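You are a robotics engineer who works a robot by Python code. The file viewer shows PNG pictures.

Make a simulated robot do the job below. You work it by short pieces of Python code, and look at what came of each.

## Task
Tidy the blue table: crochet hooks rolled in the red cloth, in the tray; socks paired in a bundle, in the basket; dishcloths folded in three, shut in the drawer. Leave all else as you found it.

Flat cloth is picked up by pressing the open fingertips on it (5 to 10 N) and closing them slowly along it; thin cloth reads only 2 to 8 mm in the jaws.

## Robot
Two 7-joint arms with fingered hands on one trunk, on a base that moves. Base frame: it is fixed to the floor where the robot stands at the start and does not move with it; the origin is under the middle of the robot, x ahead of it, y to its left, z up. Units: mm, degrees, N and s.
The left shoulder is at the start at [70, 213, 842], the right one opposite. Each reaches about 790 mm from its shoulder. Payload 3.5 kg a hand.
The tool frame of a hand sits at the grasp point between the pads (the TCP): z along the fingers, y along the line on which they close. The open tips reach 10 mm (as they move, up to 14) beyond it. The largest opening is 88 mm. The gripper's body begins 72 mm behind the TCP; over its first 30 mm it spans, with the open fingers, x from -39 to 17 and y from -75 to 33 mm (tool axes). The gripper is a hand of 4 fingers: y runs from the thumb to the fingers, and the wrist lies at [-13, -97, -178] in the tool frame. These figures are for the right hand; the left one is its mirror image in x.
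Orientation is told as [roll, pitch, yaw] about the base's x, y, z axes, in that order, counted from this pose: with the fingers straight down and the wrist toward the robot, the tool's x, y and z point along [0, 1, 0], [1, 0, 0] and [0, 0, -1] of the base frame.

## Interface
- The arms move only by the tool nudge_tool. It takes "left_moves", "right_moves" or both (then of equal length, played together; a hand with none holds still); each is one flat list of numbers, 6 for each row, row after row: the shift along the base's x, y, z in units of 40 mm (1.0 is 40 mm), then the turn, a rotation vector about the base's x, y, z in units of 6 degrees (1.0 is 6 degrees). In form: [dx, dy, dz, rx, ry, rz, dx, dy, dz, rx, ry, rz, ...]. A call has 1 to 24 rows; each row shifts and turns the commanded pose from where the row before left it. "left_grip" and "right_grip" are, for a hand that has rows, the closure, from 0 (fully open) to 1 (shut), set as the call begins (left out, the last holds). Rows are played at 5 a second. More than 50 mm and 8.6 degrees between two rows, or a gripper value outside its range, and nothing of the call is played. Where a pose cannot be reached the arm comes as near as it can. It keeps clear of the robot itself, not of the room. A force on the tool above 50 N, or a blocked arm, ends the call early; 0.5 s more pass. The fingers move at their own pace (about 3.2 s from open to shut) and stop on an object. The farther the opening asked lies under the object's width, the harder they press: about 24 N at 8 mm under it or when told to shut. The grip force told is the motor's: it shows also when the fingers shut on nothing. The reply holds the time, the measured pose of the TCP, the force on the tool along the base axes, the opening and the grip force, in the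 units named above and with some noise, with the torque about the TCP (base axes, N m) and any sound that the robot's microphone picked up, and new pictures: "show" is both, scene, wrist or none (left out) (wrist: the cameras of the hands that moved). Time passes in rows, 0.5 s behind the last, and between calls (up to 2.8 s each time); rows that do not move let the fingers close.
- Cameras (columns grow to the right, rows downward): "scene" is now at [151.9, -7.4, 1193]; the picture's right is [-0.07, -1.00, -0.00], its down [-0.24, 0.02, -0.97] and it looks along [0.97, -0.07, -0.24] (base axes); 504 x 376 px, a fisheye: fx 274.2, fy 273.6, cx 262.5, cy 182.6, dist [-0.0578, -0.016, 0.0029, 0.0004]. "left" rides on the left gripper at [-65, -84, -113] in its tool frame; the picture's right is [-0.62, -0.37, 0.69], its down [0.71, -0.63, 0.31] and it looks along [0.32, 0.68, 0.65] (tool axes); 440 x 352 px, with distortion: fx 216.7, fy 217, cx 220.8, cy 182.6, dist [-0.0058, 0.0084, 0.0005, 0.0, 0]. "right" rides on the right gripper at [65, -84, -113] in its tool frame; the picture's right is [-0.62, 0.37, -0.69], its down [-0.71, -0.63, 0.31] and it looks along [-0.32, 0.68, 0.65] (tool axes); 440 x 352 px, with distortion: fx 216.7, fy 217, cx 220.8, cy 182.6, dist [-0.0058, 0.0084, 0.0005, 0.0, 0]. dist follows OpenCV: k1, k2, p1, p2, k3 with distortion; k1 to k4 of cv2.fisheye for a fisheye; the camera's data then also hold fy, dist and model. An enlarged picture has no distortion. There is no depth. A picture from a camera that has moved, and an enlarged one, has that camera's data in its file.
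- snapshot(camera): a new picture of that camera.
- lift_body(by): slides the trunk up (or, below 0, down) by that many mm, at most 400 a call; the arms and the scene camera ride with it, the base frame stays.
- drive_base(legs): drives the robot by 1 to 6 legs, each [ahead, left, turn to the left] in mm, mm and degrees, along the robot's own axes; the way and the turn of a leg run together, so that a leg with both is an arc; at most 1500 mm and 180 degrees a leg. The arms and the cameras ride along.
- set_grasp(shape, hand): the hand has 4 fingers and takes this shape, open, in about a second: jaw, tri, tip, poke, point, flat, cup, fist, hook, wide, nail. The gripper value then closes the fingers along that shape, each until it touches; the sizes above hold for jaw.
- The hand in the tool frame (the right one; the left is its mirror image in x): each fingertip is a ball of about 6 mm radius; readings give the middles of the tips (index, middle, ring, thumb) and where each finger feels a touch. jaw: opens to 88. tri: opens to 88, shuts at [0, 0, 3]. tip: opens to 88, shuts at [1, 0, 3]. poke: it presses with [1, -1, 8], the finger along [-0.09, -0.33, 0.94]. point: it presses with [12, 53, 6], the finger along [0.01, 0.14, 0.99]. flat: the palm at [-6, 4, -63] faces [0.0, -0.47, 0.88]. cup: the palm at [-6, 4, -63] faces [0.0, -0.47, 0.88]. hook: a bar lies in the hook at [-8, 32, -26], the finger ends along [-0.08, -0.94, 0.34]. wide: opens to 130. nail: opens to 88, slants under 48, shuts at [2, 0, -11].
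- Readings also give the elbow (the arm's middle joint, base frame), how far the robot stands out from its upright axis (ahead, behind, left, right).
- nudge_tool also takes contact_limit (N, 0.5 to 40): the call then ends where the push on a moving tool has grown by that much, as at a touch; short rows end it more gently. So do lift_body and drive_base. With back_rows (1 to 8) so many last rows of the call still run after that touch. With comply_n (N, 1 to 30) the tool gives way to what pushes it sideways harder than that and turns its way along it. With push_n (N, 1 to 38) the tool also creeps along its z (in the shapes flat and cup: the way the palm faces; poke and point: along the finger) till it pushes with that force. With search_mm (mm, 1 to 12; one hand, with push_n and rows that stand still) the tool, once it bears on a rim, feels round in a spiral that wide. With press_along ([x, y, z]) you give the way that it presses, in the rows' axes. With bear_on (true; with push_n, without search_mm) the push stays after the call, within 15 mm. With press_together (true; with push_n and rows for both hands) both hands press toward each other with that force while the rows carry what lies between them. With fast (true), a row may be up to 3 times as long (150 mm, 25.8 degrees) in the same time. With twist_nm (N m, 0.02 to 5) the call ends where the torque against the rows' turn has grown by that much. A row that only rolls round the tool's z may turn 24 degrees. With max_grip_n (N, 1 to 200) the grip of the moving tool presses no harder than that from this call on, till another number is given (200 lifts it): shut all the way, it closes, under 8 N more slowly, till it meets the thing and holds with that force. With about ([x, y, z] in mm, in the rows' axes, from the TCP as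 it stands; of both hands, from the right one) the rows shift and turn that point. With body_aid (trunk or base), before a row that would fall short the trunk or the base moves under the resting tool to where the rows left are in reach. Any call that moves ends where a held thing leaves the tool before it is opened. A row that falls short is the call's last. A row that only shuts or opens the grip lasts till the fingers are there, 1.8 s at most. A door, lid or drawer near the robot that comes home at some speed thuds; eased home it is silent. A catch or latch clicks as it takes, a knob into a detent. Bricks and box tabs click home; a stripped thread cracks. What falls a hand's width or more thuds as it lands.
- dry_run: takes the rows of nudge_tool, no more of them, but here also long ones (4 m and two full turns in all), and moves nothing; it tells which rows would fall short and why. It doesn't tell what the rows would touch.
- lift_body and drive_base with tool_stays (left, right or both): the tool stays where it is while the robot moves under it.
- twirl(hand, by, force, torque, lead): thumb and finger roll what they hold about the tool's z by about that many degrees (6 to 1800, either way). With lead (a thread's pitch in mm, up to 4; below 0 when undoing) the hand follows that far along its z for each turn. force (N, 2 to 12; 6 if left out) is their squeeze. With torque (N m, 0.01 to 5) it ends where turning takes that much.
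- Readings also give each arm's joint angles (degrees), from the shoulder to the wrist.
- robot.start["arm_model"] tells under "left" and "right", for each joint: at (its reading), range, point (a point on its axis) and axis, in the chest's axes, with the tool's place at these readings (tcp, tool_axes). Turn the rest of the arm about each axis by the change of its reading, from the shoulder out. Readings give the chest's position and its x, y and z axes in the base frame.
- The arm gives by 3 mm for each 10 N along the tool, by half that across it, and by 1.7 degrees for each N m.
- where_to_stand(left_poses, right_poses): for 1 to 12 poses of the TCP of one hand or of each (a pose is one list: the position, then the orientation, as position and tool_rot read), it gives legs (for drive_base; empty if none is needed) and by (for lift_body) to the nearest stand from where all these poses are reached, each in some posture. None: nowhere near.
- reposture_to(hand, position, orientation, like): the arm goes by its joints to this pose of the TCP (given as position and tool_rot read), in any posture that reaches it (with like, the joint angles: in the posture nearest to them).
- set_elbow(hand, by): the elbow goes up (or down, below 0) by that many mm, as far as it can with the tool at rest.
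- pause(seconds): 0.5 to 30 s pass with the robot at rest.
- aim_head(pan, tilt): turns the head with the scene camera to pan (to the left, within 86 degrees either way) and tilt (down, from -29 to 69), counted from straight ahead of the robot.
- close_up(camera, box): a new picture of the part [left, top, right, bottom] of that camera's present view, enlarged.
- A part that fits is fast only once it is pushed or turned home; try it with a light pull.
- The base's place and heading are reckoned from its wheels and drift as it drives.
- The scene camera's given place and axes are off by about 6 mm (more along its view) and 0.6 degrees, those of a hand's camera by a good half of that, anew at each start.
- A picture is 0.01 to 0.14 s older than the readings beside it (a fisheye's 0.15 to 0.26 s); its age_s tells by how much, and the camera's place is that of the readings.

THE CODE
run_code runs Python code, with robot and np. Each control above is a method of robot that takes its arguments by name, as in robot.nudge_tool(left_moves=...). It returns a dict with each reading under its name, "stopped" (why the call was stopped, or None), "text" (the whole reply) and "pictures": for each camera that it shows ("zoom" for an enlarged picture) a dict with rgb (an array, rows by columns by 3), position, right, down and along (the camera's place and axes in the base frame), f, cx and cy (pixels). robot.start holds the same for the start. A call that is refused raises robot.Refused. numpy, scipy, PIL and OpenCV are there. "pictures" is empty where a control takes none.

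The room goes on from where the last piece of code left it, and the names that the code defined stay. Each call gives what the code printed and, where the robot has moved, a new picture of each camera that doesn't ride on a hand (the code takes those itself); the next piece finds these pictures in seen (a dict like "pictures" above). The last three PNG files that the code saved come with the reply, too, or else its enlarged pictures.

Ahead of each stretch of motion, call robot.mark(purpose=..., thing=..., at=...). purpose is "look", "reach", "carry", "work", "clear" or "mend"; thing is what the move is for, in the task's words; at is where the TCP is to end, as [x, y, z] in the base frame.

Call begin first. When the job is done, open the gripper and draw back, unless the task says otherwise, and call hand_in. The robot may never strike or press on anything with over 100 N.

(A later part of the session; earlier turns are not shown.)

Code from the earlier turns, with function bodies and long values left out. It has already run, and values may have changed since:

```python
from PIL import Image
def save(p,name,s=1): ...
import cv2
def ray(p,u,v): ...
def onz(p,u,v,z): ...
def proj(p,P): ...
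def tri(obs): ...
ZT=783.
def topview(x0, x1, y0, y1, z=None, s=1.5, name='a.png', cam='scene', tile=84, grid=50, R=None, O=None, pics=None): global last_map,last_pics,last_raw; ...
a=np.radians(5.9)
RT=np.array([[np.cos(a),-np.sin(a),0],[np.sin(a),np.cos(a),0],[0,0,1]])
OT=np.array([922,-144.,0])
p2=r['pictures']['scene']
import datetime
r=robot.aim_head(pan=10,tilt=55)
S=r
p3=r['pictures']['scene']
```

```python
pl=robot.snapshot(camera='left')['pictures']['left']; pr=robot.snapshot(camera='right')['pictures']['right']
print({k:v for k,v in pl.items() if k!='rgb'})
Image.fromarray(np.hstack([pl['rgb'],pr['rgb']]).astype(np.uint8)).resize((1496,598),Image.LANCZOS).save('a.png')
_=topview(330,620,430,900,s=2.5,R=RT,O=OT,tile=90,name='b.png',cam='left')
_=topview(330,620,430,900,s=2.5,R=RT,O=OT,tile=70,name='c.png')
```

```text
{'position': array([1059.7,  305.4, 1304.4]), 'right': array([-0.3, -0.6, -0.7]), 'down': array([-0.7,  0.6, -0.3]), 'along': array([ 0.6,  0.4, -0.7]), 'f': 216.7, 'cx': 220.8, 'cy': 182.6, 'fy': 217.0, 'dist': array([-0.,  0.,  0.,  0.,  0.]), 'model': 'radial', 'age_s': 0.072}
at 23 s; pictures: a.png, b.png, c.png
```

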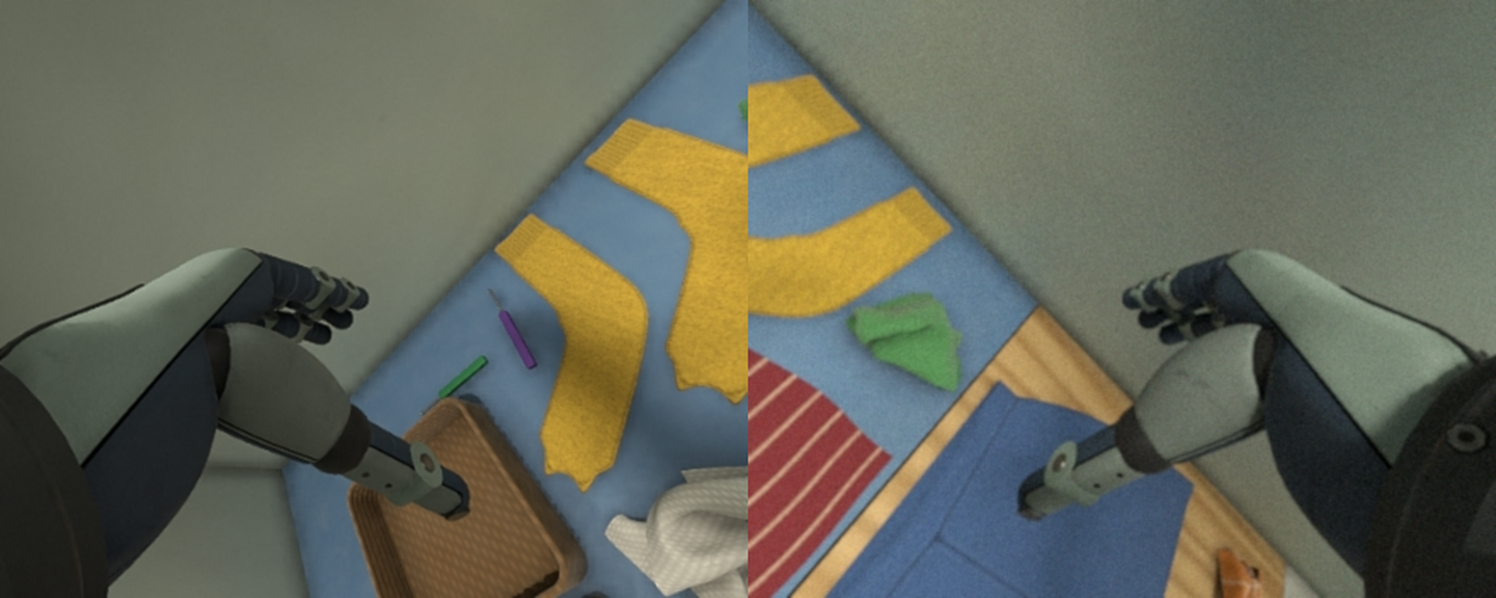

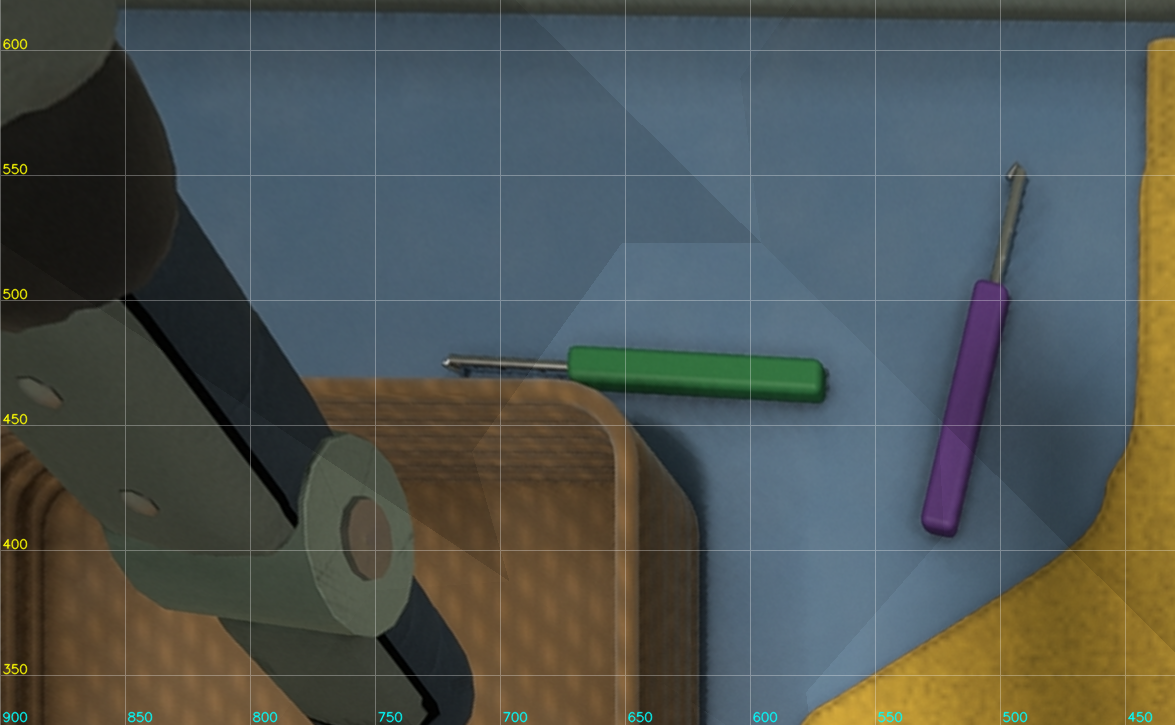

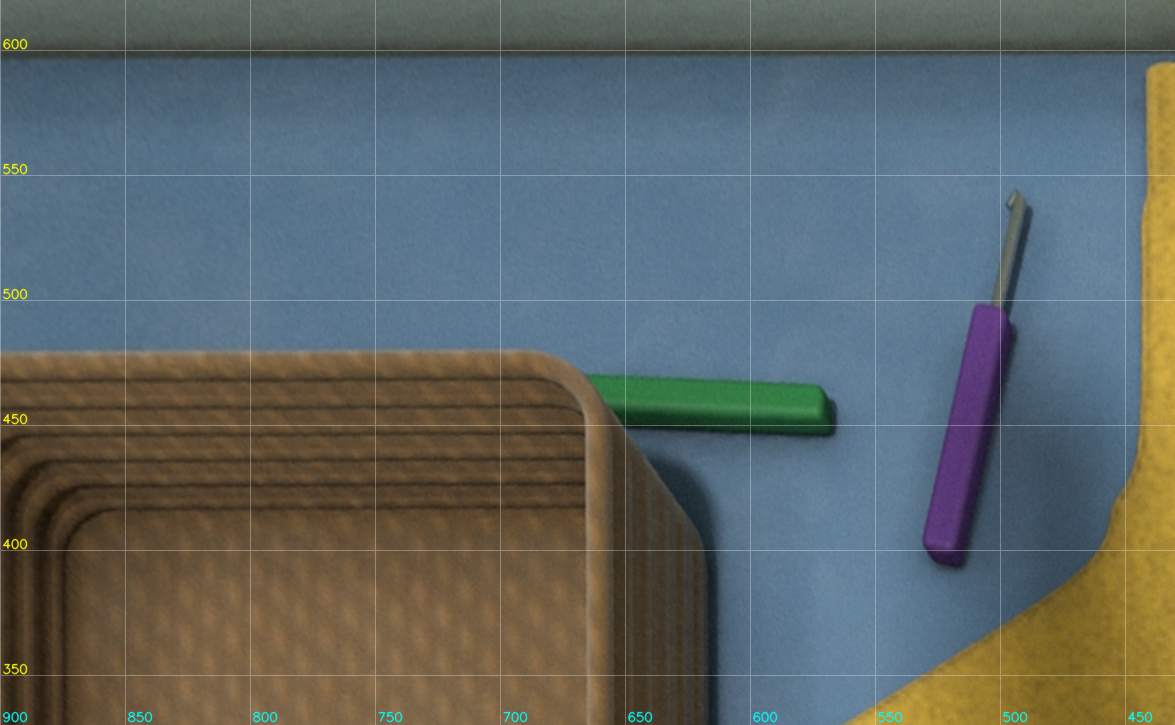

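```python
from scipy.spatial.transform import Rotation as Ro, Slerp
R0=np.array([[0,1,0],[1,0,0],[0,0,-1.]])
def Rm(roll=0,pitch=0,yaw=0): return Ro.from_euler('xyz',[roll,pitch,yaw],degrees=True).as_matrix()@R0
def rpy(R): return Ro.from_matrix(R@R0.T).as_euler('xyz',degrees=True)
def toT(P): return RT.T@(np.array(P,float)-OT)
def toB(P): return RT@np.array(P,float)+OT
def pose(h): return toT(S[h+'_position']), RT.T@Rm(*S[h+'_tool_rot'])
def W(u,v,z,roll=0,pitch=0,yaw=0): return (np.array([u,v,z],float),Rm(roll,pitch,yaw))
def show(hs=('left','right')):
    for h in hs:
        p,R=pose(h)
        print(h,'p',p,'rpy',rpy(R),'F',RT.T@np.array(S[h+'_force']),'gap',S[h+'_finger_gap'],'gf',S[h+'_gripper_force'],'elb',toT(S[h+'_elbow']),'q',S[h+'_joint angles'])
    print('t',S['time_s'],'stopped',S['stopped'],'chest',toT(S['chest position']),{k:v for k,v in S.items() if 'touch' in k or 'sound' in k or 'heard' in k})
def mark(purpose,thing,p): robot.mark(purpose=purpose,thing=thing,at=[float(round(t,1)) for t in toB(p)])
def dense(start,wps,rnd=25):
    # polyline in position with rounded corners, slerp in rotation; returns samples and a cost parameter
    P=[start[0]]+[w[0] for w in wps]; Rs=[start[1]]+[w[1] for w in wps]
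    pts=[];rots=[]
    for i in range(len(P)-1):
        ang=np.degrees(np.linalg.norm(Ro.from_matrix(Rs[i+1]@Rs[i].T).as_rotvec()))
        n=max(2,int(max(np.linalg.norm(P[i+1]-P[i]),ang*5.5)))
        t=np.arange(n)/n
        pts.append(P[i]+np.outer(t,P[i+1]-P[i])); rots.append(Slerp([0,1],Ro.from_matrix([Rs[i],Rs[i+1]]))(t).as_matrix())
    pts.append(P[-1][None]);rots.append(Rs[-1][None])
    pts=np.vstack(pts);rots=np.vstack(rots)
    if rnd and len(wps)>1:
        N=len(pts); c=np.vstack([np.zeros(3),np.cumsum(pts,0)]); q=pts.copy()
        for i in range(N):
            k=min(rnd,i,N-1-i); q[i]=(c[i+k+1]-c[i-k])/(2*k+1)
        pts=q
    return pts,rots
def ease(n):
    v=np.ones(n)
    if n>=4: v[0]=v[-1]=.45
    if n>=8: v[1]=v[-2]=.8
    return np.concatenate([[0],np.cumsum(v)/v.sum()])
def nrows(N,step):
    n=max(1,int(np.ceil(N/step)))
    while np.diff(ease(n)).max()*N>step: n+=1
    return n
def rows_of(pts,rots):
    out=[]
    for i in range(len(pts)-1):
        d=RT@(pts[i+1]-pts[i])/40; w=RT@np.degrees(Ro.from_matrix(rots[i+1]@rots[i].T).as_rotvec())/6
        out.append([float(x) for x in np.concatenate([d,w])])
    return out
def plan(L=None,R=None,step=42,rnd=25,n=None,starts=None):
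    D={h:dense((starts or {}).get(h) or pose(h),w,rnd) for h,w in (('left',L),('right',R)) if w}
    n=n or max(nrows(len(d[0]),step) for d in D.values()); t=ease(n); out={}
    for h,(pts,rots) in D.items():
        idx=np.round(t*(len(pts)-1)).astype(int); out[h]=rows_of(pts[idx],rots[idx])
    return out
def play(rows,lg=None,rg=None,hold=0,**kw):
    global S
    rows={h:r+[[0.]*6]*hold for h,r in rows.items()}
    n=len(next(iter(rows.values()))); nc=int(np.ceil(n/24)); cuts=np.linspace(0,n,nc+1).astype(int)
    for a,b in zip(cuts[:-1],cuts[1:]):
        args={h+'_moves':[x for r in rr[a:b] for x in r] for h,rr in rows.items()}
        if lg is not None: args['left_grip']=float(lg)
        if rg is not None: args['right_grip']=float(rg)
        S=robot.nudge_tool(**args,**kw)
        if S['stopped']: print('STOPPED:',S['stopped']); break
    return S
def go(L=None,R=None,step=42,rnd=25,n=None,starts=None,**kw): return play(plan(L,R,step,rnd,n,starts),**kw)
def dry(L=None,R=None,step=90):
    rows=plan(L,R,step)
    r=robot.dry_run(**{h+'_moves':[x for q in rr for x in q] for h,rr in rows.items()})
    print(r['text'][:900]); return r
def gv(gap): return float(np.clip(1-gap/88,0,1))
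show()
dry(L=[W(460,590,786,0,0,2)])
dry(L=[W(440,515,786,0,0,-100)])
dry(L=[W(440,515,786,25,0,-100)])
dry(R=[W(150,360,786,0,0,35)])
dry(R=[W(50,30,786,0,0,0)])
dry(L=[W(50,220,786,0,0,0)])
```

```text
left p [ 267.4  499.2 1192.8] rpy [ 0.4  0.1 -0.1] F [-0.  -0.3 -0.1] gap 87.6 gf 0.1 elb [ -86.7  395.9 1422. ] q [169.3, -14.5, -32.2, 102.1, -39.1, -31.5, 8.6]
right p [ 292.6   40.3 1202.7] rpy [-0.1 -0.2  0.4] F [-0.4 -0.6 -0.1] gap 87.6 gf 0.0 elb [ -29.9 -103.6 1372.1] q [153.8, 31.3, 55.7, 91.2, 69.8, -22.0, -33.0]
t 22.8 stopped None chest [-230.3  240.7 1141.5] {}
every row is in reach
left fingertips at the last pose, as now bent (base frame): [[1367.0, 492.0, 785.0], [1366.0, 506.0, 784.0], [1364.0, 520.0, 787.0], [1268.0, 483.0, 786.0]]
left hand would fall short: row 6, 7, 8 (row 6: the arm is stretched; short by 6.0 mm and 1.0 degrees; no clear posture reaches the last pose from here; it does with the base 200.0 mm ahead and 0.0 to the left; with body_aid the robot looks for a place from which the rows are in reach)
left fingertips at the last pose, as now bent (base frame): [[1297.0, 365.0, 785.0], [1311.0, 363.0, 784.0], [1325.0, 362.0, 787.0], [1309.0, 463.0, 786.0]]
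left hand would fall short: row 8 (row 8: the arm is stretched; short by 22.0 mm and 5.0 degrees; the last pose is in reach with the trunk moved by -100.0 mm; with body_aid the robot looks for a place from which the rows are in reach)
left fingertips at the last pose, as now bent (base frame): [[1298.0, 365.0, 783.0], [1311.0, 363.0, 788.0], [1323.0, 362.0, 796.0], [1310.0, 463.0, 786.0]]
every row is in reach
right fingertips at the last pose, as now bent (base frame): [[1067.0, 266.0, 785.0], [1076.0, 256.0, 784.0], [1086.0, 245.0, 787.0], [995.0, 197.0, 786.0]]
right hand would fall short: row 4, 5, 6, 7 (row 4: joint 4 at its end (1 is at the shoulder); short by 41.0 mm and 0.0 degrees; the last pose is in reach with the trunk moved by 50.0 mm; with body_aid the robot looks for a place from which the rows are in reach)
right fingertips at the last pose, as now bent (base frame): [[1016.0, -99.0, 785.0], [1018.0, -113.0, 784.0], [1019.0, -126.0, 787.0], [918.0, -114.0, 786.0]]
left hand would fall short: row 2, 3, 4, 5, 6, 7, 8 (row 2: the arm would meet the robot's body; short by 67.0 mm and 0.0 degrees; another posture of the arm reaches the last pose; with body_aid the robot looks for a place from which the rows are in reach)
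left fingertips at the last pose, as now bent (base frame): [[997.0, 80.0, 785.0], [997.0, 94.0, 784.0], [995.0, 108.0, 787.0], [898.0, 75.0, 786.0]]
at 23 s; pictures: scene
```

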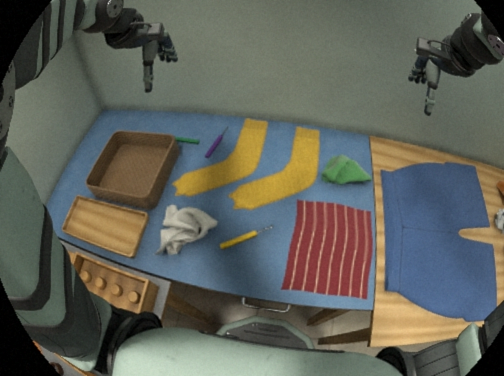

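```python
from scipy.optimize import least_squares
AM=robot.start['arm_model']
def chestT():
    return toT(S['chest position']), RT.T@np.array(S['chest axes']).T
def rotv(a,th):
    K=np.array([[0,-a[2],a[1]],[a[2],0,-a[0]],[-a[1],a[0],0]]); return np.eye(3)+np.sin(th)*K+(1-np.cos(th))*K@K
AX={h:np.array(AM[h]['axis'])/np.linalg.norm(AM[h]['axis'],axis=1)[:,None] for h in AM}
PT={h:np.array(AM[h]['point']) for h in AM}
def fk(h,q,ch=None):
    m=AM[h]; R=np.eye(3); t=np.zeros(3); J=[]
    for i in range(7):
        p=PT[h][i]; J.append(R@p+t)
        Ri=rotv(AX[h][i],np.radians(q[i]-m['at'][i]))
        t=t+R@(p-Ri@p); R=R@Ri
    c,Rc=ch or chestT()
    return c+Rc@(R@np.array(m['tcp'])+t), Rc@R@np.array(m['tool_axes']).T, np.array([c+Rc@j for j in J])
for h in ('left','right'):
    p,R,J=fk(h,S[h+'_joint angles']); print(p,rpy(R),pose(h)[0],J[3])
def ik(h,w,q0,ch=None,reg=0.02):
    rg=np.array(AM[h]['range'])
    def f(q):
        p,R,J=fk(h,q,ch); return np.concatenate([p-w[0],np.degrees(Ro.from_matrix(R@w[1].T).as_rotvec())*3,reg*(q-q0)])
    s=least_squares(f,np.clip(q0,rg[:,0]+1,rg[:,1]-1),bounds=(rg[:,0],rg[:,1]),max_nfev=60)
    return s.x,np.linalg.norm(s.fun[:6])
def family(h,w,ch=None,n=40,seed=0):
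    rg=np.array(AM[h]['range']); rs=np.random.RandomState(seed); out=[]
    for i in range(n):
        q0=rg[:,0]+rs.rand(7)*(rg[:,1]-rg[:,0]); q,e=ik(h,w,q0,ch,0.003)
        if e<2 and not any(np.abs(q-o).max()<18 for o in out): out.append(q)
    for q in sorted(out,key=lambda q:q[0]): print('  ',np.round(q),'elb',np.round(fk(h,q,ch)[2][3]),'margin',round(np.minimum(q-rg[:,0],rg[:,1]-q).min()))
    return out
for h,w in [('left',W(460,590,786,0,0,2)),('left',W(100,130,786,0,0,0)),('left',W(100,130,786,0,0,-40)),('right',W(150,360,786,0,0,35)),('right',W(100,130,786,0,0,0))]:
    print(h,w[0],rpy(w[1])); family(h,w)
```

```text
[ 265.3  499.1 1194.3] [ 0.4 -0.2 -0.2] [ 267.4  499.2 1192.8] [ -85.7  395.9 1421.6]
[ 290.3   40.6 1203.9] [-0.  -0.3  0.4] [ 292.6   40.3 1202.7] [ -28.9 -103.3 1371.9]
left [460. 590. 786.] [0. 0. 2.]
   [  57.    3. -147.   37.  -16.   54.  136.] elb [  95.  486. 1000.] margin 0
   [  68.    1. -120.   28.  -35.   38.  102.] elb [ 115.  484. 1045.] margin 24
   [  70.   24.  123.   19.   42.   16. -117.] elb [ 104.  556. 1064.] margin 17
   [ 76.  16. -62.   2. -41.  -6.  59.] elb [ 101.  560. 1062.] margin 0
   [ 78.  26.  81.  26.  37.  -4. -82.] elb [ 105.  561. 1079.] margin 24
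   [ 83.  27.  60.  32.  29. -10. -65.] elb [ 106.  566. 1092.] margin 30
   [ 83.   8. -51.  26. -37.  -3.  41.] elb [ 121.  517. 1088.] margin 24
   [ 87.  25.  41.  36.  18. -15. -48.] elb [ 109.  564. 1105.] margin 34
   [ 88.  10. -27.  33. -26. -12.  18.] elb [ 123.  521. 1106.] margin 31
   [ 91.  17.   3.  39.  -7. -17. -12.] elb [ 119.  541. 1119.] margin 37
left [100. 130. 786.] [0. 0. 0.]
   [ 24.  -5. 116. 104.  48. 109. -70.] elb [-35. 403. 880.] margin 6
   [ 31.  -0. 103. 107.  20. 106. -84.] elb [ -5. 426. 893.] margin 9
   [ 39.   1.  91. 107.  -8. 106. -99.] elb [ 24. 432. 913.] margin 9
   [  51.   -3.   73.  104.  -50.  109. -120.] elb [ 60. 412. 952.] margin 6
   [  58.   -8.   63.  101.  -70.  113. -130.] elb [ 74. 389. 977.] margin 2
left [100. 130. 786.] [  0.   0. -40.]
   [ 14.  -3. 108. 110. -67.  82. 146.] elb [-82. 410. 860.] margin 17
   [  14.    4.  114.  114.  -21.   83. -172.] elb [-79. 449. 858.] margin 0
   [ 15.   2. 110. 113. -40.  83. 172.] elb [-78. 438. 858.] margin 0
   [  16.    3.  126.  113.   37.   83. -125.] elb [-67. 447. 861.] margin 21
   [  18.    1.  129.  112.   56.   82. -108.] elb [-55. 438. 867.] margin 18
   [ 53.   4. 100. 109.  78.  64. -48.] elb [ 75. 447. 966.] margin 6
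   [ 71.   2.  82. 110.  67.  54. -34.] elb [ 115.  436. 1042.] margin 17
   [ 96. -11.  58. 112.  48.  42. -15.] elb [ 122.  378. 1158.] margin 12
right [150. 360. 786.] [ 0.  0. 35.]
   [ 12. -11. 120. 102. -62.  77. 142.] elb [-88. 112. 867.] margin 12
   [ 15.  -4. 119. 105. -36.  81. 172.] elb [-70.  73. 863.] margin 0
   [  17.   -0.  121.  106.  -14.   82. -167.] elb [-62.  56. 864.] margin 5
   [  23.    1.  128.  104.   42.   80. -116.] elb [-28.  48. 878.] margin 19
   [ 77.   1.  79. 102.  60.  48. -35.] elb [ 125.   53. 1068.] margin 24
   [103. -14.  51. 105.  40.  34. -11.] elb [ 116.  125. 1187.] margin 9
right [100. 130. 786.] [0. 0. 0.]
   [  22.   47.  110.  140.   -2.   91. -106.] elb [ -68. -168.  940.] margin 4
   [  39.   49.   88.  140.  -20.   91. -109.] elb [ -24. -173.  973.] margin 4
   [  56.   45.   65.  139.  -39.   91. -112.] elb [  21. -162. 1006.] margin 5
   [  71.   37.   45.  139.  -60.   92. -115.] elb [  67. -130. 1039.] margin 5
   [  81.   22.   26.  139.  -84.   94. -117.] elb [ 110.  -71. 1073.] margin 0
   [ 98.  -3.  41. 139.  84.  53.  62.] elb [ 132.   68. 1162.] margin 0
   [111. -23.  27. 139.  58.  51.  65.] elb [  96.  158. 1213.] margin 0
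at 23 s; pictures: none, as the robot has not moved
```

```python
c0,Rc0=chestT()
def CH(du=0,dv=0,dz=0): 
    c,Rc=chestT(); return (c+np.array([du,dv,dz]),Rc)
def Wt(u,v,z,yaw=0,pitch=0,roll=0):
    # yaw first, then lean about the hand's own horizontal axes
    return (np.array([u,v,z],float),Ro.from_euler('z',yaw,degrees=True).as_matrix()@Ro.from_euler('yx',[pitch,roll],degrees=True).as_matrix()@R0)
for ch in (CH(),CH(35,5,-60)):
  for h,w in [('left',Wt(440,515,786,-101,0,15)),('left',Wt(440,515,786,79,0,-20)),('left',Wt(210,140,790,0,0)),('left',Wt(210,140,790,0,-20))]:
    print(ch[0],h,w[0],rpy(w[1])); family(h,w,ch,n=25)
_=topview(20,320,0,450,s=2.6,R=RT,O=OT,tile=64,name='a.png')
```

```text
[-230.3  240.7 1141.5] left [440. 515. 786.] [  15.    0. -101.]
[-230.3  240.7 1141.5] left [440. 515. 786.] [-20.   0.  79.]
   [  48.   10.  142.   50.  -33.   76. -103.] elb [ 69. 487. 961.] margin 5
   [ 54.  19. 134.  52.  25.  78. -46.] elb [ 80. 530. 991.] margin 13
   [  62.  -17. -142.   32.  -62.   12. -172.] elb [ 101.  387. 1027.] margin 0
   [  66.  -21. -118.   38.  -55.   -3.  172.] elb [ 103.  372. 1041.] margin 0
   [ 73.  15. 101.  35.  59.  53.   0.] elb [ 117.  503. 1060.] margin 25
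   [82.  6. 59. 31. 63. 19. 27.] elb [ 128.  463. 1088.] margin 21
   [87.  2. 36. 36. 58.  2. 43.] elb [ 130.  450. 1102.] margin 25
   [ 93.  -7.   1.  48.  38. -18.  72.] elb [ 130.  418. 1127.] margin 16
   [ 93. -16. -22.  54.  17. -24.  94.] elb [ 125.  387. 1130.] margin 7
[-230.3  240.7 1141.5] left [210. 140. 790.] [0. 0. 0.]
   [ 36.  -2. 119.  92.  31.  94. -88.] elb [ 20. 419. 912.] margin 21
   [  37.   -0.  109.   94.   -7.   94. -116.] elb [ 23. 428. 913.] margin 21
   [  40.   -2.  100.   91.  -41.   94. -141.] elb [ 29. 417. 919.] margin 21
   [  41.   -5.   96.   87.  -61.   94. -157.] elb [ 31. 402. 925.] margin 15
   [ 84. -13.  73.  82.  79.  41.   8.] elb [ 115.  361. 1102.] margin 5
   [101. -23.  53.  87.  62.  23.  22.] elb [  98.  320. 1173.] margin 0
[-230.3  240.7 1141.5] left [210. 140. 790.] [  0. -20.   0.]
   [  5. -21. 121.  88. -74.  35. 156.] elb [-123.  324.  879.] margin 2
   [ 51.  -5.  98.  87.  76.  97. -22.] elb [ 66. 400. 963.] margin 8
   [ 55.   2.  86.  96.  28.  94. -59.] elb [ 78. 437. 971.] margin 21
   [ 57.   3.  80.  97.   7.  94. -73.] elb [ 82. 442. 977.] margin 21
   [ 59.   2.  74.  97. -13.  94. -88.] elb [ 85. 440. 981.] margin 21
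   [  60.   -7.   58.   87.  -77.   97. -135.] elb [ 80. 394. 985.] margin 7
   [  60.   -3.   63.   92.  -55.   95. -118.] elb [ 85. 416. 985.] margin 20
[-195.3  245.7 1081.5] left [440. 515. 786.] [  15.    0. -101.]
   [  70.   10. -134.   18.   15.   95.   65.] elb [ 147.  533. 1001.] margin 13
   [  75.   10. -138.   10.  -18.   91.   36.] elb [ 154.  532. 1030.] margin 8
   [  85.   22.   37.   19.  -14.  -76. -115.] elb [ 147.  558. 1033.] margin 17
   [  87.   22.   41.   23.    5.  -74. -132.] elb [ 149.  556. 1046.] margin 21
[-195.3  245.7 1081.5] left [440. 515. 786.] [-20.   0.  79.]
   [ 45.  22. 139.  76. -12.  96. -82.] elb [ 86. 553. 900.] margin 8
   [  49.   18.  130.   68.  -55.   95. -118.] elb [100. 530. 907.] margin 17
   [  51.   11.  132.   59.  -77.   90. -141.] elb [111. 496. 911.] margin 7
   [ 64.  20. 135.  55.  84.  81.   7.] elb [135. 542. 975.] margin 0
   [89. 19. 76. 58. 79. 35. 35.] elb [ 158.  533. 1068.] margin 5
   [101.  12.  43.  64.  67.  11.  51.] elb [ 163.  501. 1116.] margin 17
   [108. -23. -24.  76.  10. -18.  99.] elb [ 142.  357. 1143.] margin 0
   [109.  -4.  11.  72.  44.  -9.  72.] elb [ 158.  437. 1152.] margin 19
[-195.3  245.7 1081.5] left [210. 140. 790.] [0. 0. 0.]
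   [  33.   -5.  120.  104.   19.  107. -102.] elb [ 44. 409. 846.] margin 8
   [  40.   -2.  108.  104.   -8.  107. -116.] elb [ 67. 424. 862.] margin 8
   [  53.   -2.   90.  101.  -51.  110. -139.] elb [105. 419. 903.] margin 5
   [  59.   -5.   82.   98.  -69.  114. -148.] elb [119. 408. 928.] margin 1
   [110. -23.  62.  98.  70.  18.  31.] elb [ 122.  322. 1160.] margin 0
[-195.3  245.7 1081.5] left [210. 140. 790.] [  0. -20.   0.]
   [ 50.   1.  95. 107.  24. 107. -72.] elb [100. 439. 894.] margin 8
   [ 58.   2.  83. 108.  -2. 106. -85.] elb [120. 441. 922.] margin 9
   [ 64.  -0.  74. 108. -23. 107. -96.] elb [133. 433. 945.] margin 8
   [  70.   -4.   63.  106.  -47.  109. -108.] elb [142. 413. 971.] margin 6
   [  76.  -10.   54.  103.  -68.  113. -118.] elb [145. 385. 997.] margin 2
at 23 s; pictures: a.png
```

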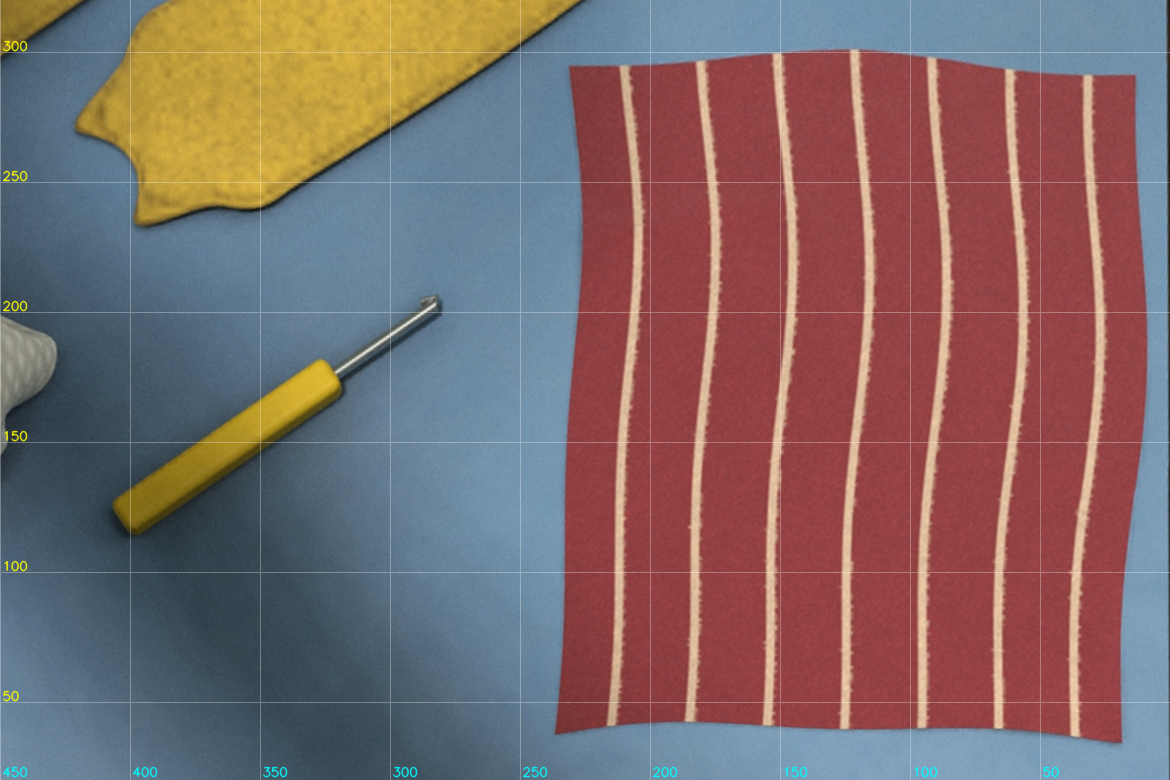

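```python
for ch in (CH(),CH(0,0,60)):
  for h,w in [('left',Wt(440,515,786,79,0,-5)),('left',Wt(220,75,795,0,0)),('left',Wt(220,75,795,0,-20)),('left',Wt(220,75,795,0,15)),('left',Wt(220,75,795,-15,0))]:
    print(ch[0],h,w[0],rpy(w[1])); family(h,w,ch,n=25)
```

```text
[-230.3  240.7 1141.5] left [440. 515. 786.] [-5.  0. 79.]
   [ 62.   5. 140.  26.  -3.  80. -85.] elb [ 107.  463. 1022.] margin 7
   [  65.   -2.  145.   13.  -23.   73. -104.] elb [ 113.  431. 1039.] margin 2
   [ 67.   5. 135.  19.  20.  76. -63.] elb [ 117.  462. 1047.] margin 12
   [ 75.  -3. -48.   2. -19. -65. 116.] elb [ 116.  465. 1045.] margin 0
   [ 81. -11. -30.  22.  16. -55.  83.] elb [ 121.  417. 1070.] margin 12
   [ 81. -11. -48.  23. -14. -55. 111.] elb [ 124.  422. 1078.] margin 12
[-230.3  240.7 1141.5] left [220.  75. 795.] [0. 0. 0.]
   [  40.  -16.  103.   74.  -39.   89. -142.] elb [ 20. 348. 935.] margin 7
   [ 43. -13. 114.  76.  24.  90. -90.] elb [ 36. 363. 942.] margin 10
   [ 59. -20. 107.  61.  76.  74. -32.] elb [  72.  330. 1012.] margin 3
   [ 74. -23.  86.  60.  78.  50. -11.] elb [  87.  314. 1070.] margin 0
[-230.3  240.7 1141.5] left [220.  75. 795.] [  0. -20.   0.]
   [  48.  -17.   74.   70.  -70.   85. -145.] elb [ 34. 341. 951.] margin 6
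   [  52.  -14.   73.   75.  -53.   89. -126.] elb [ 53. 358. 963.] margin 9
   [ 55. -10.  78.  81. -17.  91. -95.] elb [ 68. 377. 974.] margin 13
   [ 56. -10.  84.  81.  12.  91. -72.] elb [ 72. 377. 979.] margin 13
   [ 56. -12.  88.  79.  35.  90. -54.] elb [ 72. 368. 984.] margin 11
   [ 61. -19.  89.  70.  69.  85. -19.] elb [  72.  332. 1010.] margin 4
[-230.3  240.7 1141.5] left [220.  75. 795.] [ 0. 15.  0.]
   [  37.  -23.  122.   65.  -31.   93. -150.] elb [  7. 318. 942.] margin 0
   [ 39. -21. 134.  65.  32.  93. -99.] elb [ 22. 328. 948.] margin 2
   [ 43. -23. 137.  60.  51.  91. -82.] elb [ 34. 323. 964.] margin 0
[-230.3  240.7 1141.5] left [220.  75. 795.] [  0.   0. -15.]
   [ 28. -22. 117.  74. -58.  75. 172.] elb [-27. 322. 914.] margin 0
   [  34.  -12.  113.   81.  -24.   82. -150.] elb [  4. 367. 913.] margin 11
   [ 42. -10. 118.  79.  36.  81. -94.] elb [ 39. 380. 939.] margin 13
   [ 64. -13. 100.  71.  68.  61. -43.] elb [  92.  364. 1022.] margin 10
   [ 90. -21.  65.  74.  60.  30. -11.] elb [ 104.  327. 1130.] margin 2
[-230.3  240.7 1201.5] left [440. 515. 786.] [-5.  0. 79.]
[-230.3  240.7 1201.5] left [220.  75. 795.] [0. 0. 0.]
   [  36.  -15.  104.   67.  -25.   80. -129.] elb [  6. 353. 981.] margin 8
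   [ 50. -15. 103.  63.  42.  76. -61.] elb [  53.  354. 1027.] margin 8
   [ 65. -22.  83.  55.  63.  55. -25.] elb [  75.  319. 1089.] margin 1
[-230.3  240.7 1201.5] left [220.  75. 795.] [  0. -20.   0.]
   [  46.  -14.   73.   66.  -42.   80. -114.] elb [  31.  357. 1000.] margin 9
   [ 55. -13.  75.  71.  13.  83. -63.] elb [  63.  362. 1035.] margin 10
   [ 58. -16.  76.  68.  33.  82. -44.] elb [  66.  348. 1048.] margin 7
   [ 63. -23.  70.  61.  56.  74. -17.] elb [  65.  315. 1075.] margin 0
[-230.3  240.7 1201.5] left [220.  75. 795.] [ 0. 15.  0.]
   [  34.  -22.  124.   58.  -17.   83. -138.] elb [ -4. 322. 990.] margin 1
   [ 42. -20. 125.  54.  35.  80. -89.] elb [  31.  334. 1013.] margin 3
   [ 58. -23. 109.  41.  62.  59. -52.] elb [  64.  315. 1073.] margin 0
[-230.3  240.7 1201.5] left [220.  75. 795.] [  0.   0. -15.]
   [  33.  -10.  111.   74.  -11.   73. -134.] elb [  1. 377. 968.] margin 13
   [  39.   -8.  108.   73.   11.   73. -109.] elb [ 26. 387. 984.] margin 15
   [ 49.  -9. 102.  70.  37.  68. -78.] elb [  58.  384. 1019.] margin 14
   [ 66. -14.  82.  66.  53.  51. -42.] elb [  91.  357. 1086.] margin 9
   [ 77. -20.  65.  66.  53.  37. -23.] elb [  97.  331. 1132.] margin 3
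at 23 s; pictures: none, as the robot has not moved
```

```python
dry(L=[Wt(420,517,880,79,0,-10),Wt(420,517,786,79,0,-10)],step=70)
dry(L=[Wt(420,517,880,79,0,-10),Wt(420,517,786,79,0,-10),Wt(400,500,860,70,0,-10),Wt(180,170,830,0,0,-10),Wt(180,170,790,0,0,-10)],step=90)
dry(R=[Wt(153,355,860,34),Wt(153,355,786,34),Wt(153,355,830,34),Wt(212,137,830,0),Wt(212,137,790,0)],step=70)
for w in [Wt(420,517,786,79,0,-10),Wt(180,170,790,0,0,-10)]:
    print(w[0]); family('left',w,n=25)
```

```text
every row is in reach
left fingertips at the last pose, as now bent (base frame): [[1295.0, 462.0, 786.0], [1282.0, 464.0, 782.0], [1267.0, 465.0, 783.0], [1281.0, 364.0, 786.0]]
every row is in reach
left fingertips at the last pose, as now bent (base frame): [[1132.0, 44.0, 790.0], [1131.0, 57.0, 786.0], [1130.0, 72.0, 787.0], [1033.0, 38.0, 790.0]]
every row is in reach
right fingertips at the last pose, as now bent (base frame): [[1166.0, 24.0, 789.0], [1168.0, 11.0, 788.0], [1170.0, -3.0, 791.0], [1068.0, 9.0, 789.0]]
[420. 517. 786.]
   [ 51.  14. 140.  52.  -3.  88. -81.] elb [ 75. 510. 975.] margin 7
   [  52.    6.  141.   42.  -43.   82. -118.] elb [ 82. 468. 976.] margin 6
   [ 53.  15. 141.  51.  17.  87. -63.] elb [ 80. 516. 985.] margin 6
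   [ 66.  13. 127.  33.  55.  73. -24.] elb [ 110.  502. 1040.] margin 20
   [  74.  -17. -103.   28.  -60.  -18.  164.] elb [ 118.  398. 1068.] margin 6
   [ 75.   7. 102.  18.  64.  51.  -8.] elb [ 125.  464. 1073.] margin 16
   [ 77.  -4. -95.   2. -63. -31. 172.] elb [ 126.  462. 1079.] margin 0
   [ 85.  -4.  22.  27.  60. -18.  40.] elb [ 126.  423. 1089.] margin 19
   [ 91.  -9.  -1.  43.  42. -29.  64.] elb [ 129.  412. 1120.] margin 14
   [ 93. -17. -27.  52.  12. -35.  91.] elb [ 124.  383. 1129.] margin 6
[180. 170. 790.]
   [ 28.   7. 125. 107.  39.  89. -80.] elb [-12. 469. 887.] margin 22
   [  29.   10.  117.  109.   10.   89. -101.] elb [-12. 482. 889.] margin 26
   [  30.   11.  110.  109.  -13.   89. -117.] elb [ -7. 484. 892.] margin 26
   [  34.    8.   99.  106.  -52.   89. -146.] elb [  7. 468. 899.] margin 26
   [  37.    4.   95.  103.  -74.   90. -163.] elb [ 15. 450. 905.] margin 9
   [ 79.   0.  76. 102.  78.  51.  14.] elb [ 125.  428. 1081.] margin 6
   [100. -12.  54. 105.  59.  37.  29.] elb [ 119.  373. 1175.] margin 11
at 23 s; pictures: scene
```

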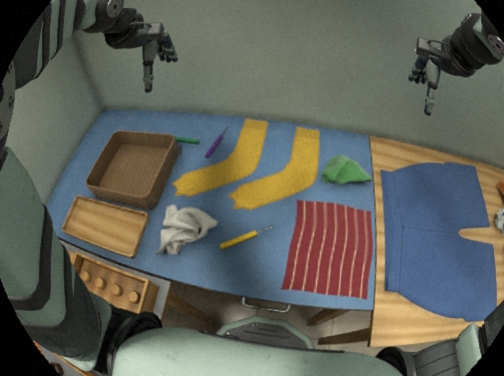

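```python
def cams(names=('left','right'),name='w.png',s=1.7):
    global PC
    PC={n:robot.snapshot(camera=n)['pictures'][n] for n in names}
    im=Image.fromarray(np.hstack([PC[n]['rgb'] for n in names]).astype(np.uint8)); im.resize((int(im.width*s),int(im.height*s)),Image.LANCZOS).save(name)
def tips(h):
    p,R=pose(h); return np.array(S[h+'_fingertips'])@R.T+p
def zoomat(cam,P,half=40,name=None,s=1.6,marks=None):
    pf=robot.snapshot(camera=cam)['pictures'][cam]; c=proj(pf,toB(P))[0]; hh,ww=pf['rgb'].shape[:2]
    c=np.clip(c,[half,half],[ww-half,hh-half])
    z=robot.close_up(camera=cam,box=[int(c[0]-half),int(c[1]-half),int(c[0]+half),int(c[1]+half)])['pictures']['zoom']
    im=cv2.resize(np.asarray(z['rgb']).astype(np.uint8),None,fx=s,fy=s,interpolation=cv2.INTER_CUBIC)
    if marks is not None:
        for m in marks:
            q=(proj(z,toB(m))[0]+.5)*s-.5; cv2.drawMarker(im,(int(round(q[0])),int(round(q[1]))),(255,0,255),cv2.MARKER_CROSS,9,1)
    if name: Image.fromarray(im).save(name)
    return z,im
L=[Wt(430,517,860,79,0,-5)];R=[Wt(153,355,850,34)]
r=dry(L=L,R=R,step=45)
if 'short' not in r['text']:
    mark('reach','yellow and purple crochet hooks',R[-1][0])
    go(L=L,R=R,lg=gv(44),rg=gv(44))
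    show(); cams()
    _=topview(80,240,260,450,z=790,s=3.5,R=RT,O=OT,tile=0,name='a.png',cam='right',grid=20)
    _=topview(370,570,420,610,z=790,s=3.5,R=RT,O=OT,tile=0,name='b.png',cam='left',grid=20)
```

```text
every row is in reach
left fingertips at the last pose, as now bent (base frame): [[1305.0, 463.0, 859.0], [1291.0, 465.0, 857.0], [1277.0, 466.0, 858.0], [1291.0, 365.0, 859.0]]
right fingertips at the last pose, as now bent (base frame): [[1071.0, 260.0, 849.0], [1080.0, 250.0, 848.0], [1089.0, 239.0, 851.0], [998.0, 193.0, 850.0]]
left p [429.5 517.9 861.3] rpy [-4.9 -0.2 79. ] F [-0.1 -0.3  0.1] gap 42.4 gf 0.0 elb [ 125.6  397.1 1167. ] q [100.7, -12.8, -12.2, 46.6, 32.8, -44.2, 66.0]
right p [151.7 355.6 850.4] rpy [ 0.3  0.1 33.7] F [-0.  -0.1 -0.4] gap 44.0 gf 0.1 elb [ 105.9  109.6 1239. ] q [113.1, -10.8, 58.7, 111.8, 46.4, 27.9, -4.3]
t 26.7 stopped None chest [-229.1  241.7 1140.9] {}
at 27 s; pictures: scene, w.png, a.png, b.png
```

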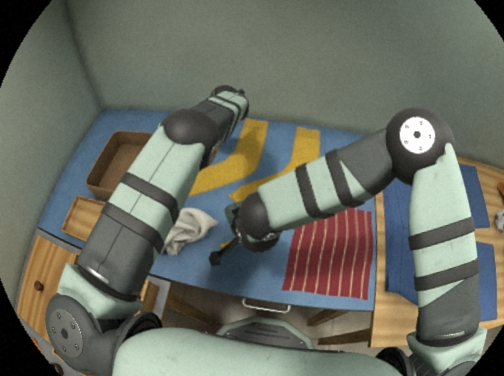

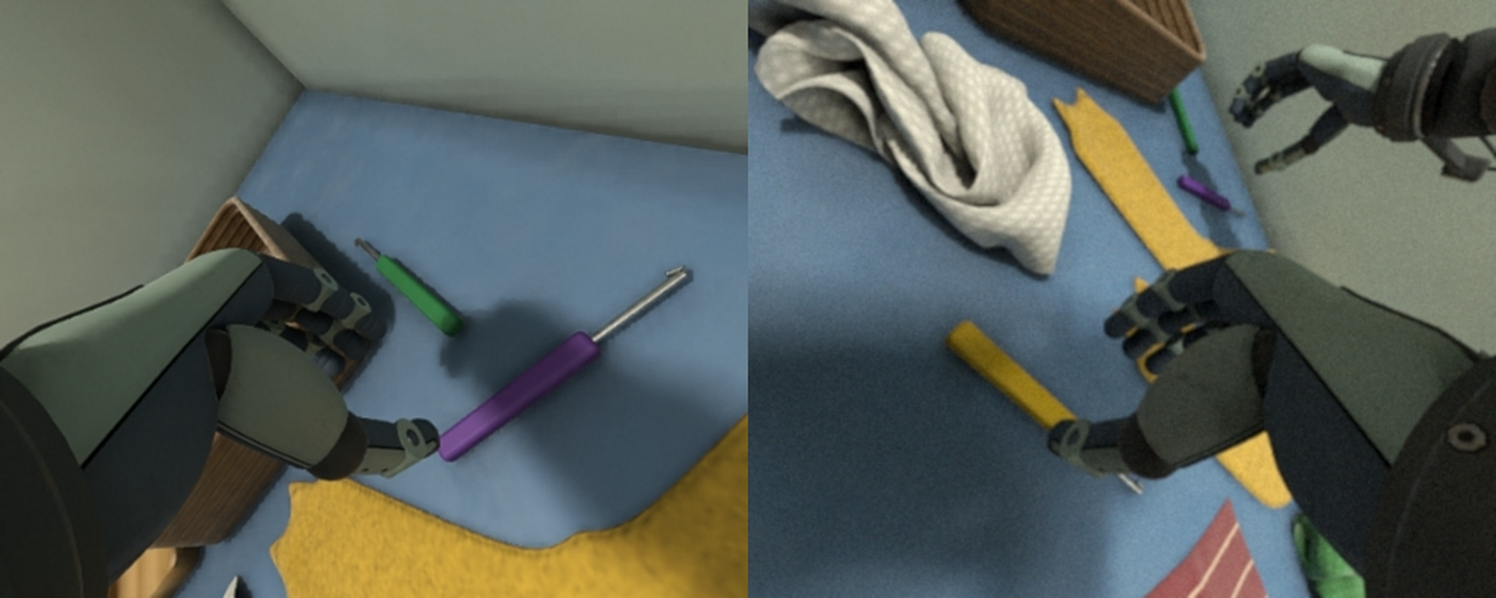

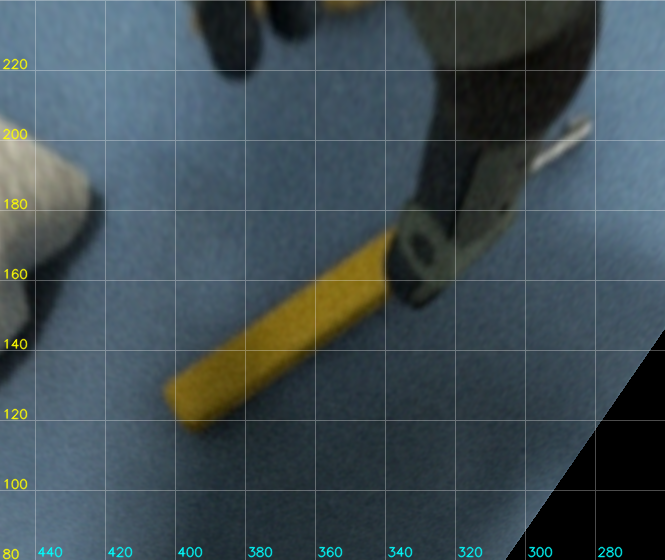

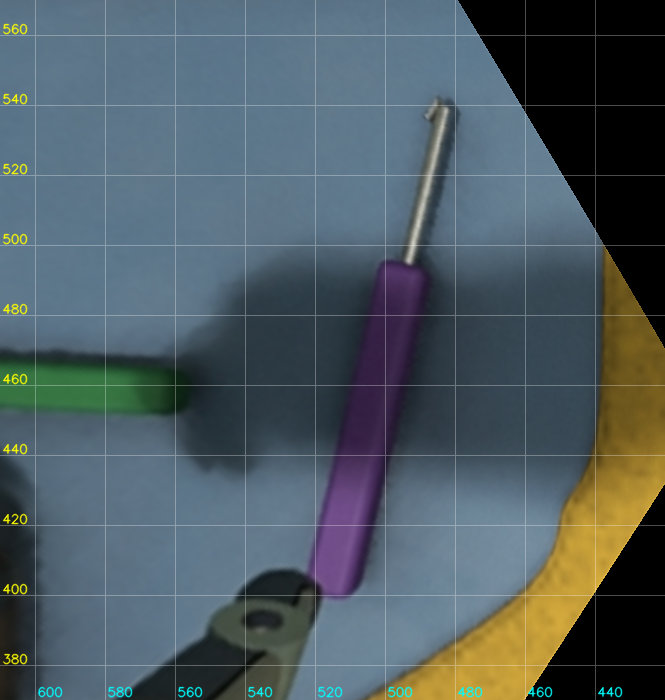

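```python
mark('reach','yellow and purple crochet hooks',[154,355,786])
go(L=[Wt(432,512,802,79,0,-5)],R=[Wt(154,355,802,34)],step=25)
go(R=[Wt(154,355,778,34)],step=4,contact_limit=3)
show(['right']); print(tips('right'))
go(L=[Wt(432,512,778,79,0,-5)],step=4,contact_limit=3)
show(['left']); print(tips('left')); cams()
```

```text
STOPPED: stopped in row 6 (right hand): the force on the tool changed by as much as was asked; the commanded pose now lies on the row's line, as far along as the tool got
right p [155.1 355.3 791.3] rpy [-0.4 -0.2 34.3] F [-0.5  0.2  0.7] gap 43.6 gf 0.0 elb [ 115.2  121.8 1193.1] q [104.1, -13.6, 51.6, 105.8, 41.0, 34.0, -9.9]
t 29.4 stopped stopped in row 6 (right hand): the force on the tool changed by as much as was asked; the commanded pose now lies on the row's line, as far along as the tool got chest [-228.9  242.1 1142. ] {'right_touch': [None, [-5.4, 27.5, 9.7], None, None]}
[[175.5 375.1 788.1]
 [184.1 363.8 789.3]
 [192.6 353.7 791.2]
 [131.1 339.  789.1]]
STOPPED: stopped in row 7 (left hand): the force on the tool changed by as much as was asked; the commanded pose now lies on the row's line, as far along as the tool got
left p [432.6 511.5 788.4] rpy [-5.2  0.1 79.1] F [ 0.6 -0.3  2.1] gap 43.2 gf 0.1 elb [ 123.1  404.4 1089. ] q [84.9, -11.9, -18.1, 29.8, 30.7, -47.6, 70.3]
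t 31.3 stopped stopped in row 7 (left hand): the force on the tool changed by as much as was asked; the commanded pose now lies on the row's line, as far along as the tool got chest [-229.3  241.8 1142. ] {'left_touch': [None, [13.1, 27.1, 9.8], None, None]}
[[442.6 537.8 786.1]
 [429.2 540.1 784.1]
 [415.7 545.1 786. ]
 [428.  484.1 785.5]]
at 31 s; pictures: scene, w.png
```

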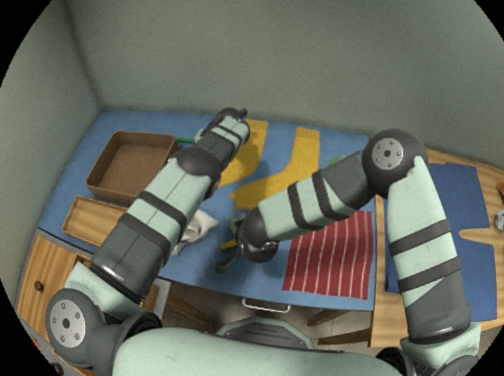

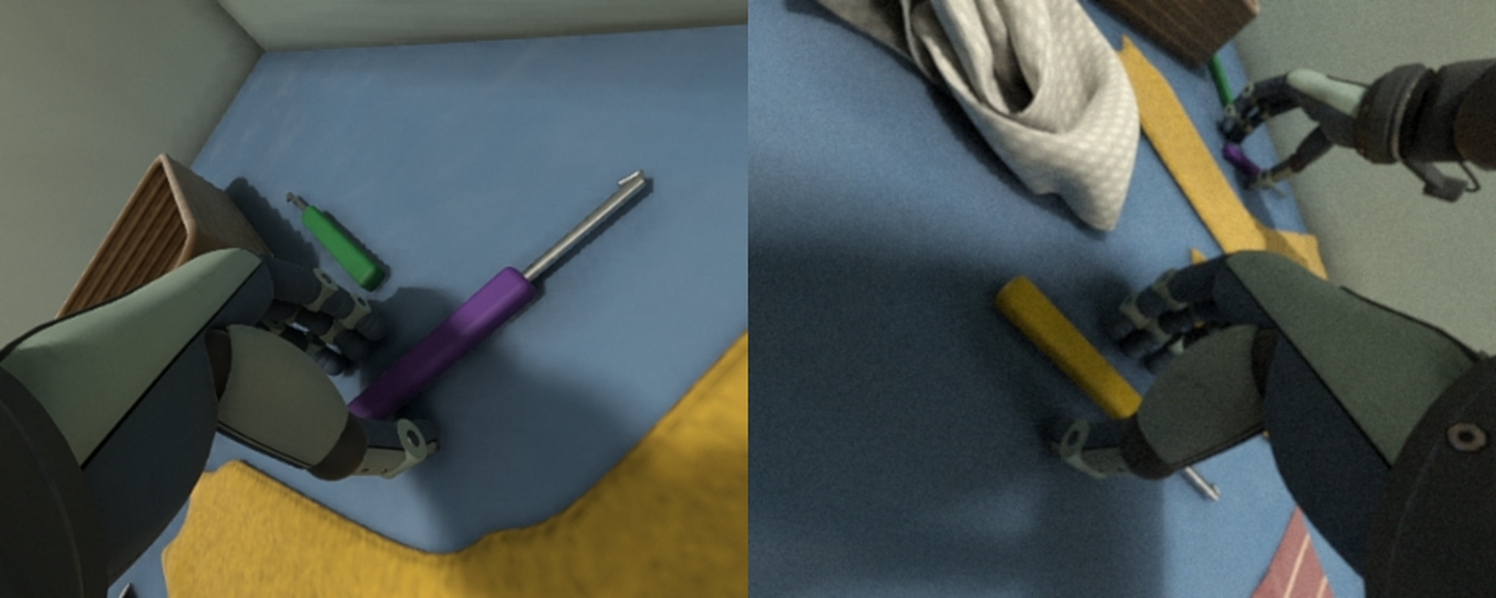

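```python
ZT=780.
def still(n,hs,lg=None,rg=None,**kw): return play({h:[[0.]*6]*n for h in hs},lg=lg,rg=rg,**kw)
def rel(h,du=0,dv=0,dz=0):
    p,R=pose(h); return (p+np.array([du,dv,dz],float),R)
still(8,['left','right'],lg=1,rg=1,max_grip_n=12)
show()
mark('carry','yellow crochet hook',[212,137,792])
go(L=[rel('left',-3,0,40)],R=[rel('right',0,0,35)],step=14)
show(); cams()
```

```text
left p [431.4 511.4 788.3] rpy [-5.3  0.2 79.1] F [ 0.3 -0.1  1.3] gap 7.2 gf 12.5 elb [ 123.1  403.5 1091. ] q [85.4, -12.0, -17.5, 30.8, 31.0, -46.9, 70.1]
right p [155.  355.2 791.6] rpy [-0.4 -0.1 34.2] F [-0.3 -0.3  1.2] gap 7.6 gf 11.4 elb [ 115.2  121.8 1193.1] q [104.1, -13.6, 51.6, 105.8, 41.0, 34.0, -9.9]
t 35.6 stopped None chest [-229.2  241.9 1142.1] {'left_touch': [[-5.6, 4.7, 3.2], [9.6, 3.2, 3.1], [23.0, 3.0, -1.3], [0.6, -9.8, 3.2]], 'right_touch': [[6.2, 5.0, 4.4], [-9.0, 3.4, 3.7], [-22.1, 2.3, 0.9], [0.6, -9.4, 2.7]]}
left p [427.9 511.4 828.2] rpy [-5.2  0.2 79.1] F [-0.1 -0.3 -0.1] gap 8.0 gf 11.9 elb [ 126.4  397.1 1141.9] q [95.6, -12.7, -11.9, 43.0, 33.5, -42.9, 67.4]
right p [155.3 355.3 826.6] rpy [-0.4 -0.1 34.2] F [-0.3 -0.7 -0.4] gap 7.2 gf 12.4 elb [ 110.2  115.5 1220.9] q [109.5, -12.1, 55.7, 109.3, 44.4, 30.6, -7.0]
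t 36.8 stopped None chest [-228.8  242.1 1142. ] {'left_touch': [[-5.2, 3.7, 3.1], [9.1, 3.5, 2.8], [22.8, 3.3, -0.2], [0.2, -9.9, 1.8]], 'right_touch': [[4.8, 4.8, 3.6], [-8.1, 4.0, 3.0], [-22.7, 0.9, 0.5], [-0.3, -9.4, 2.9]]}
at 37 s; pictures: scene, w.png
```

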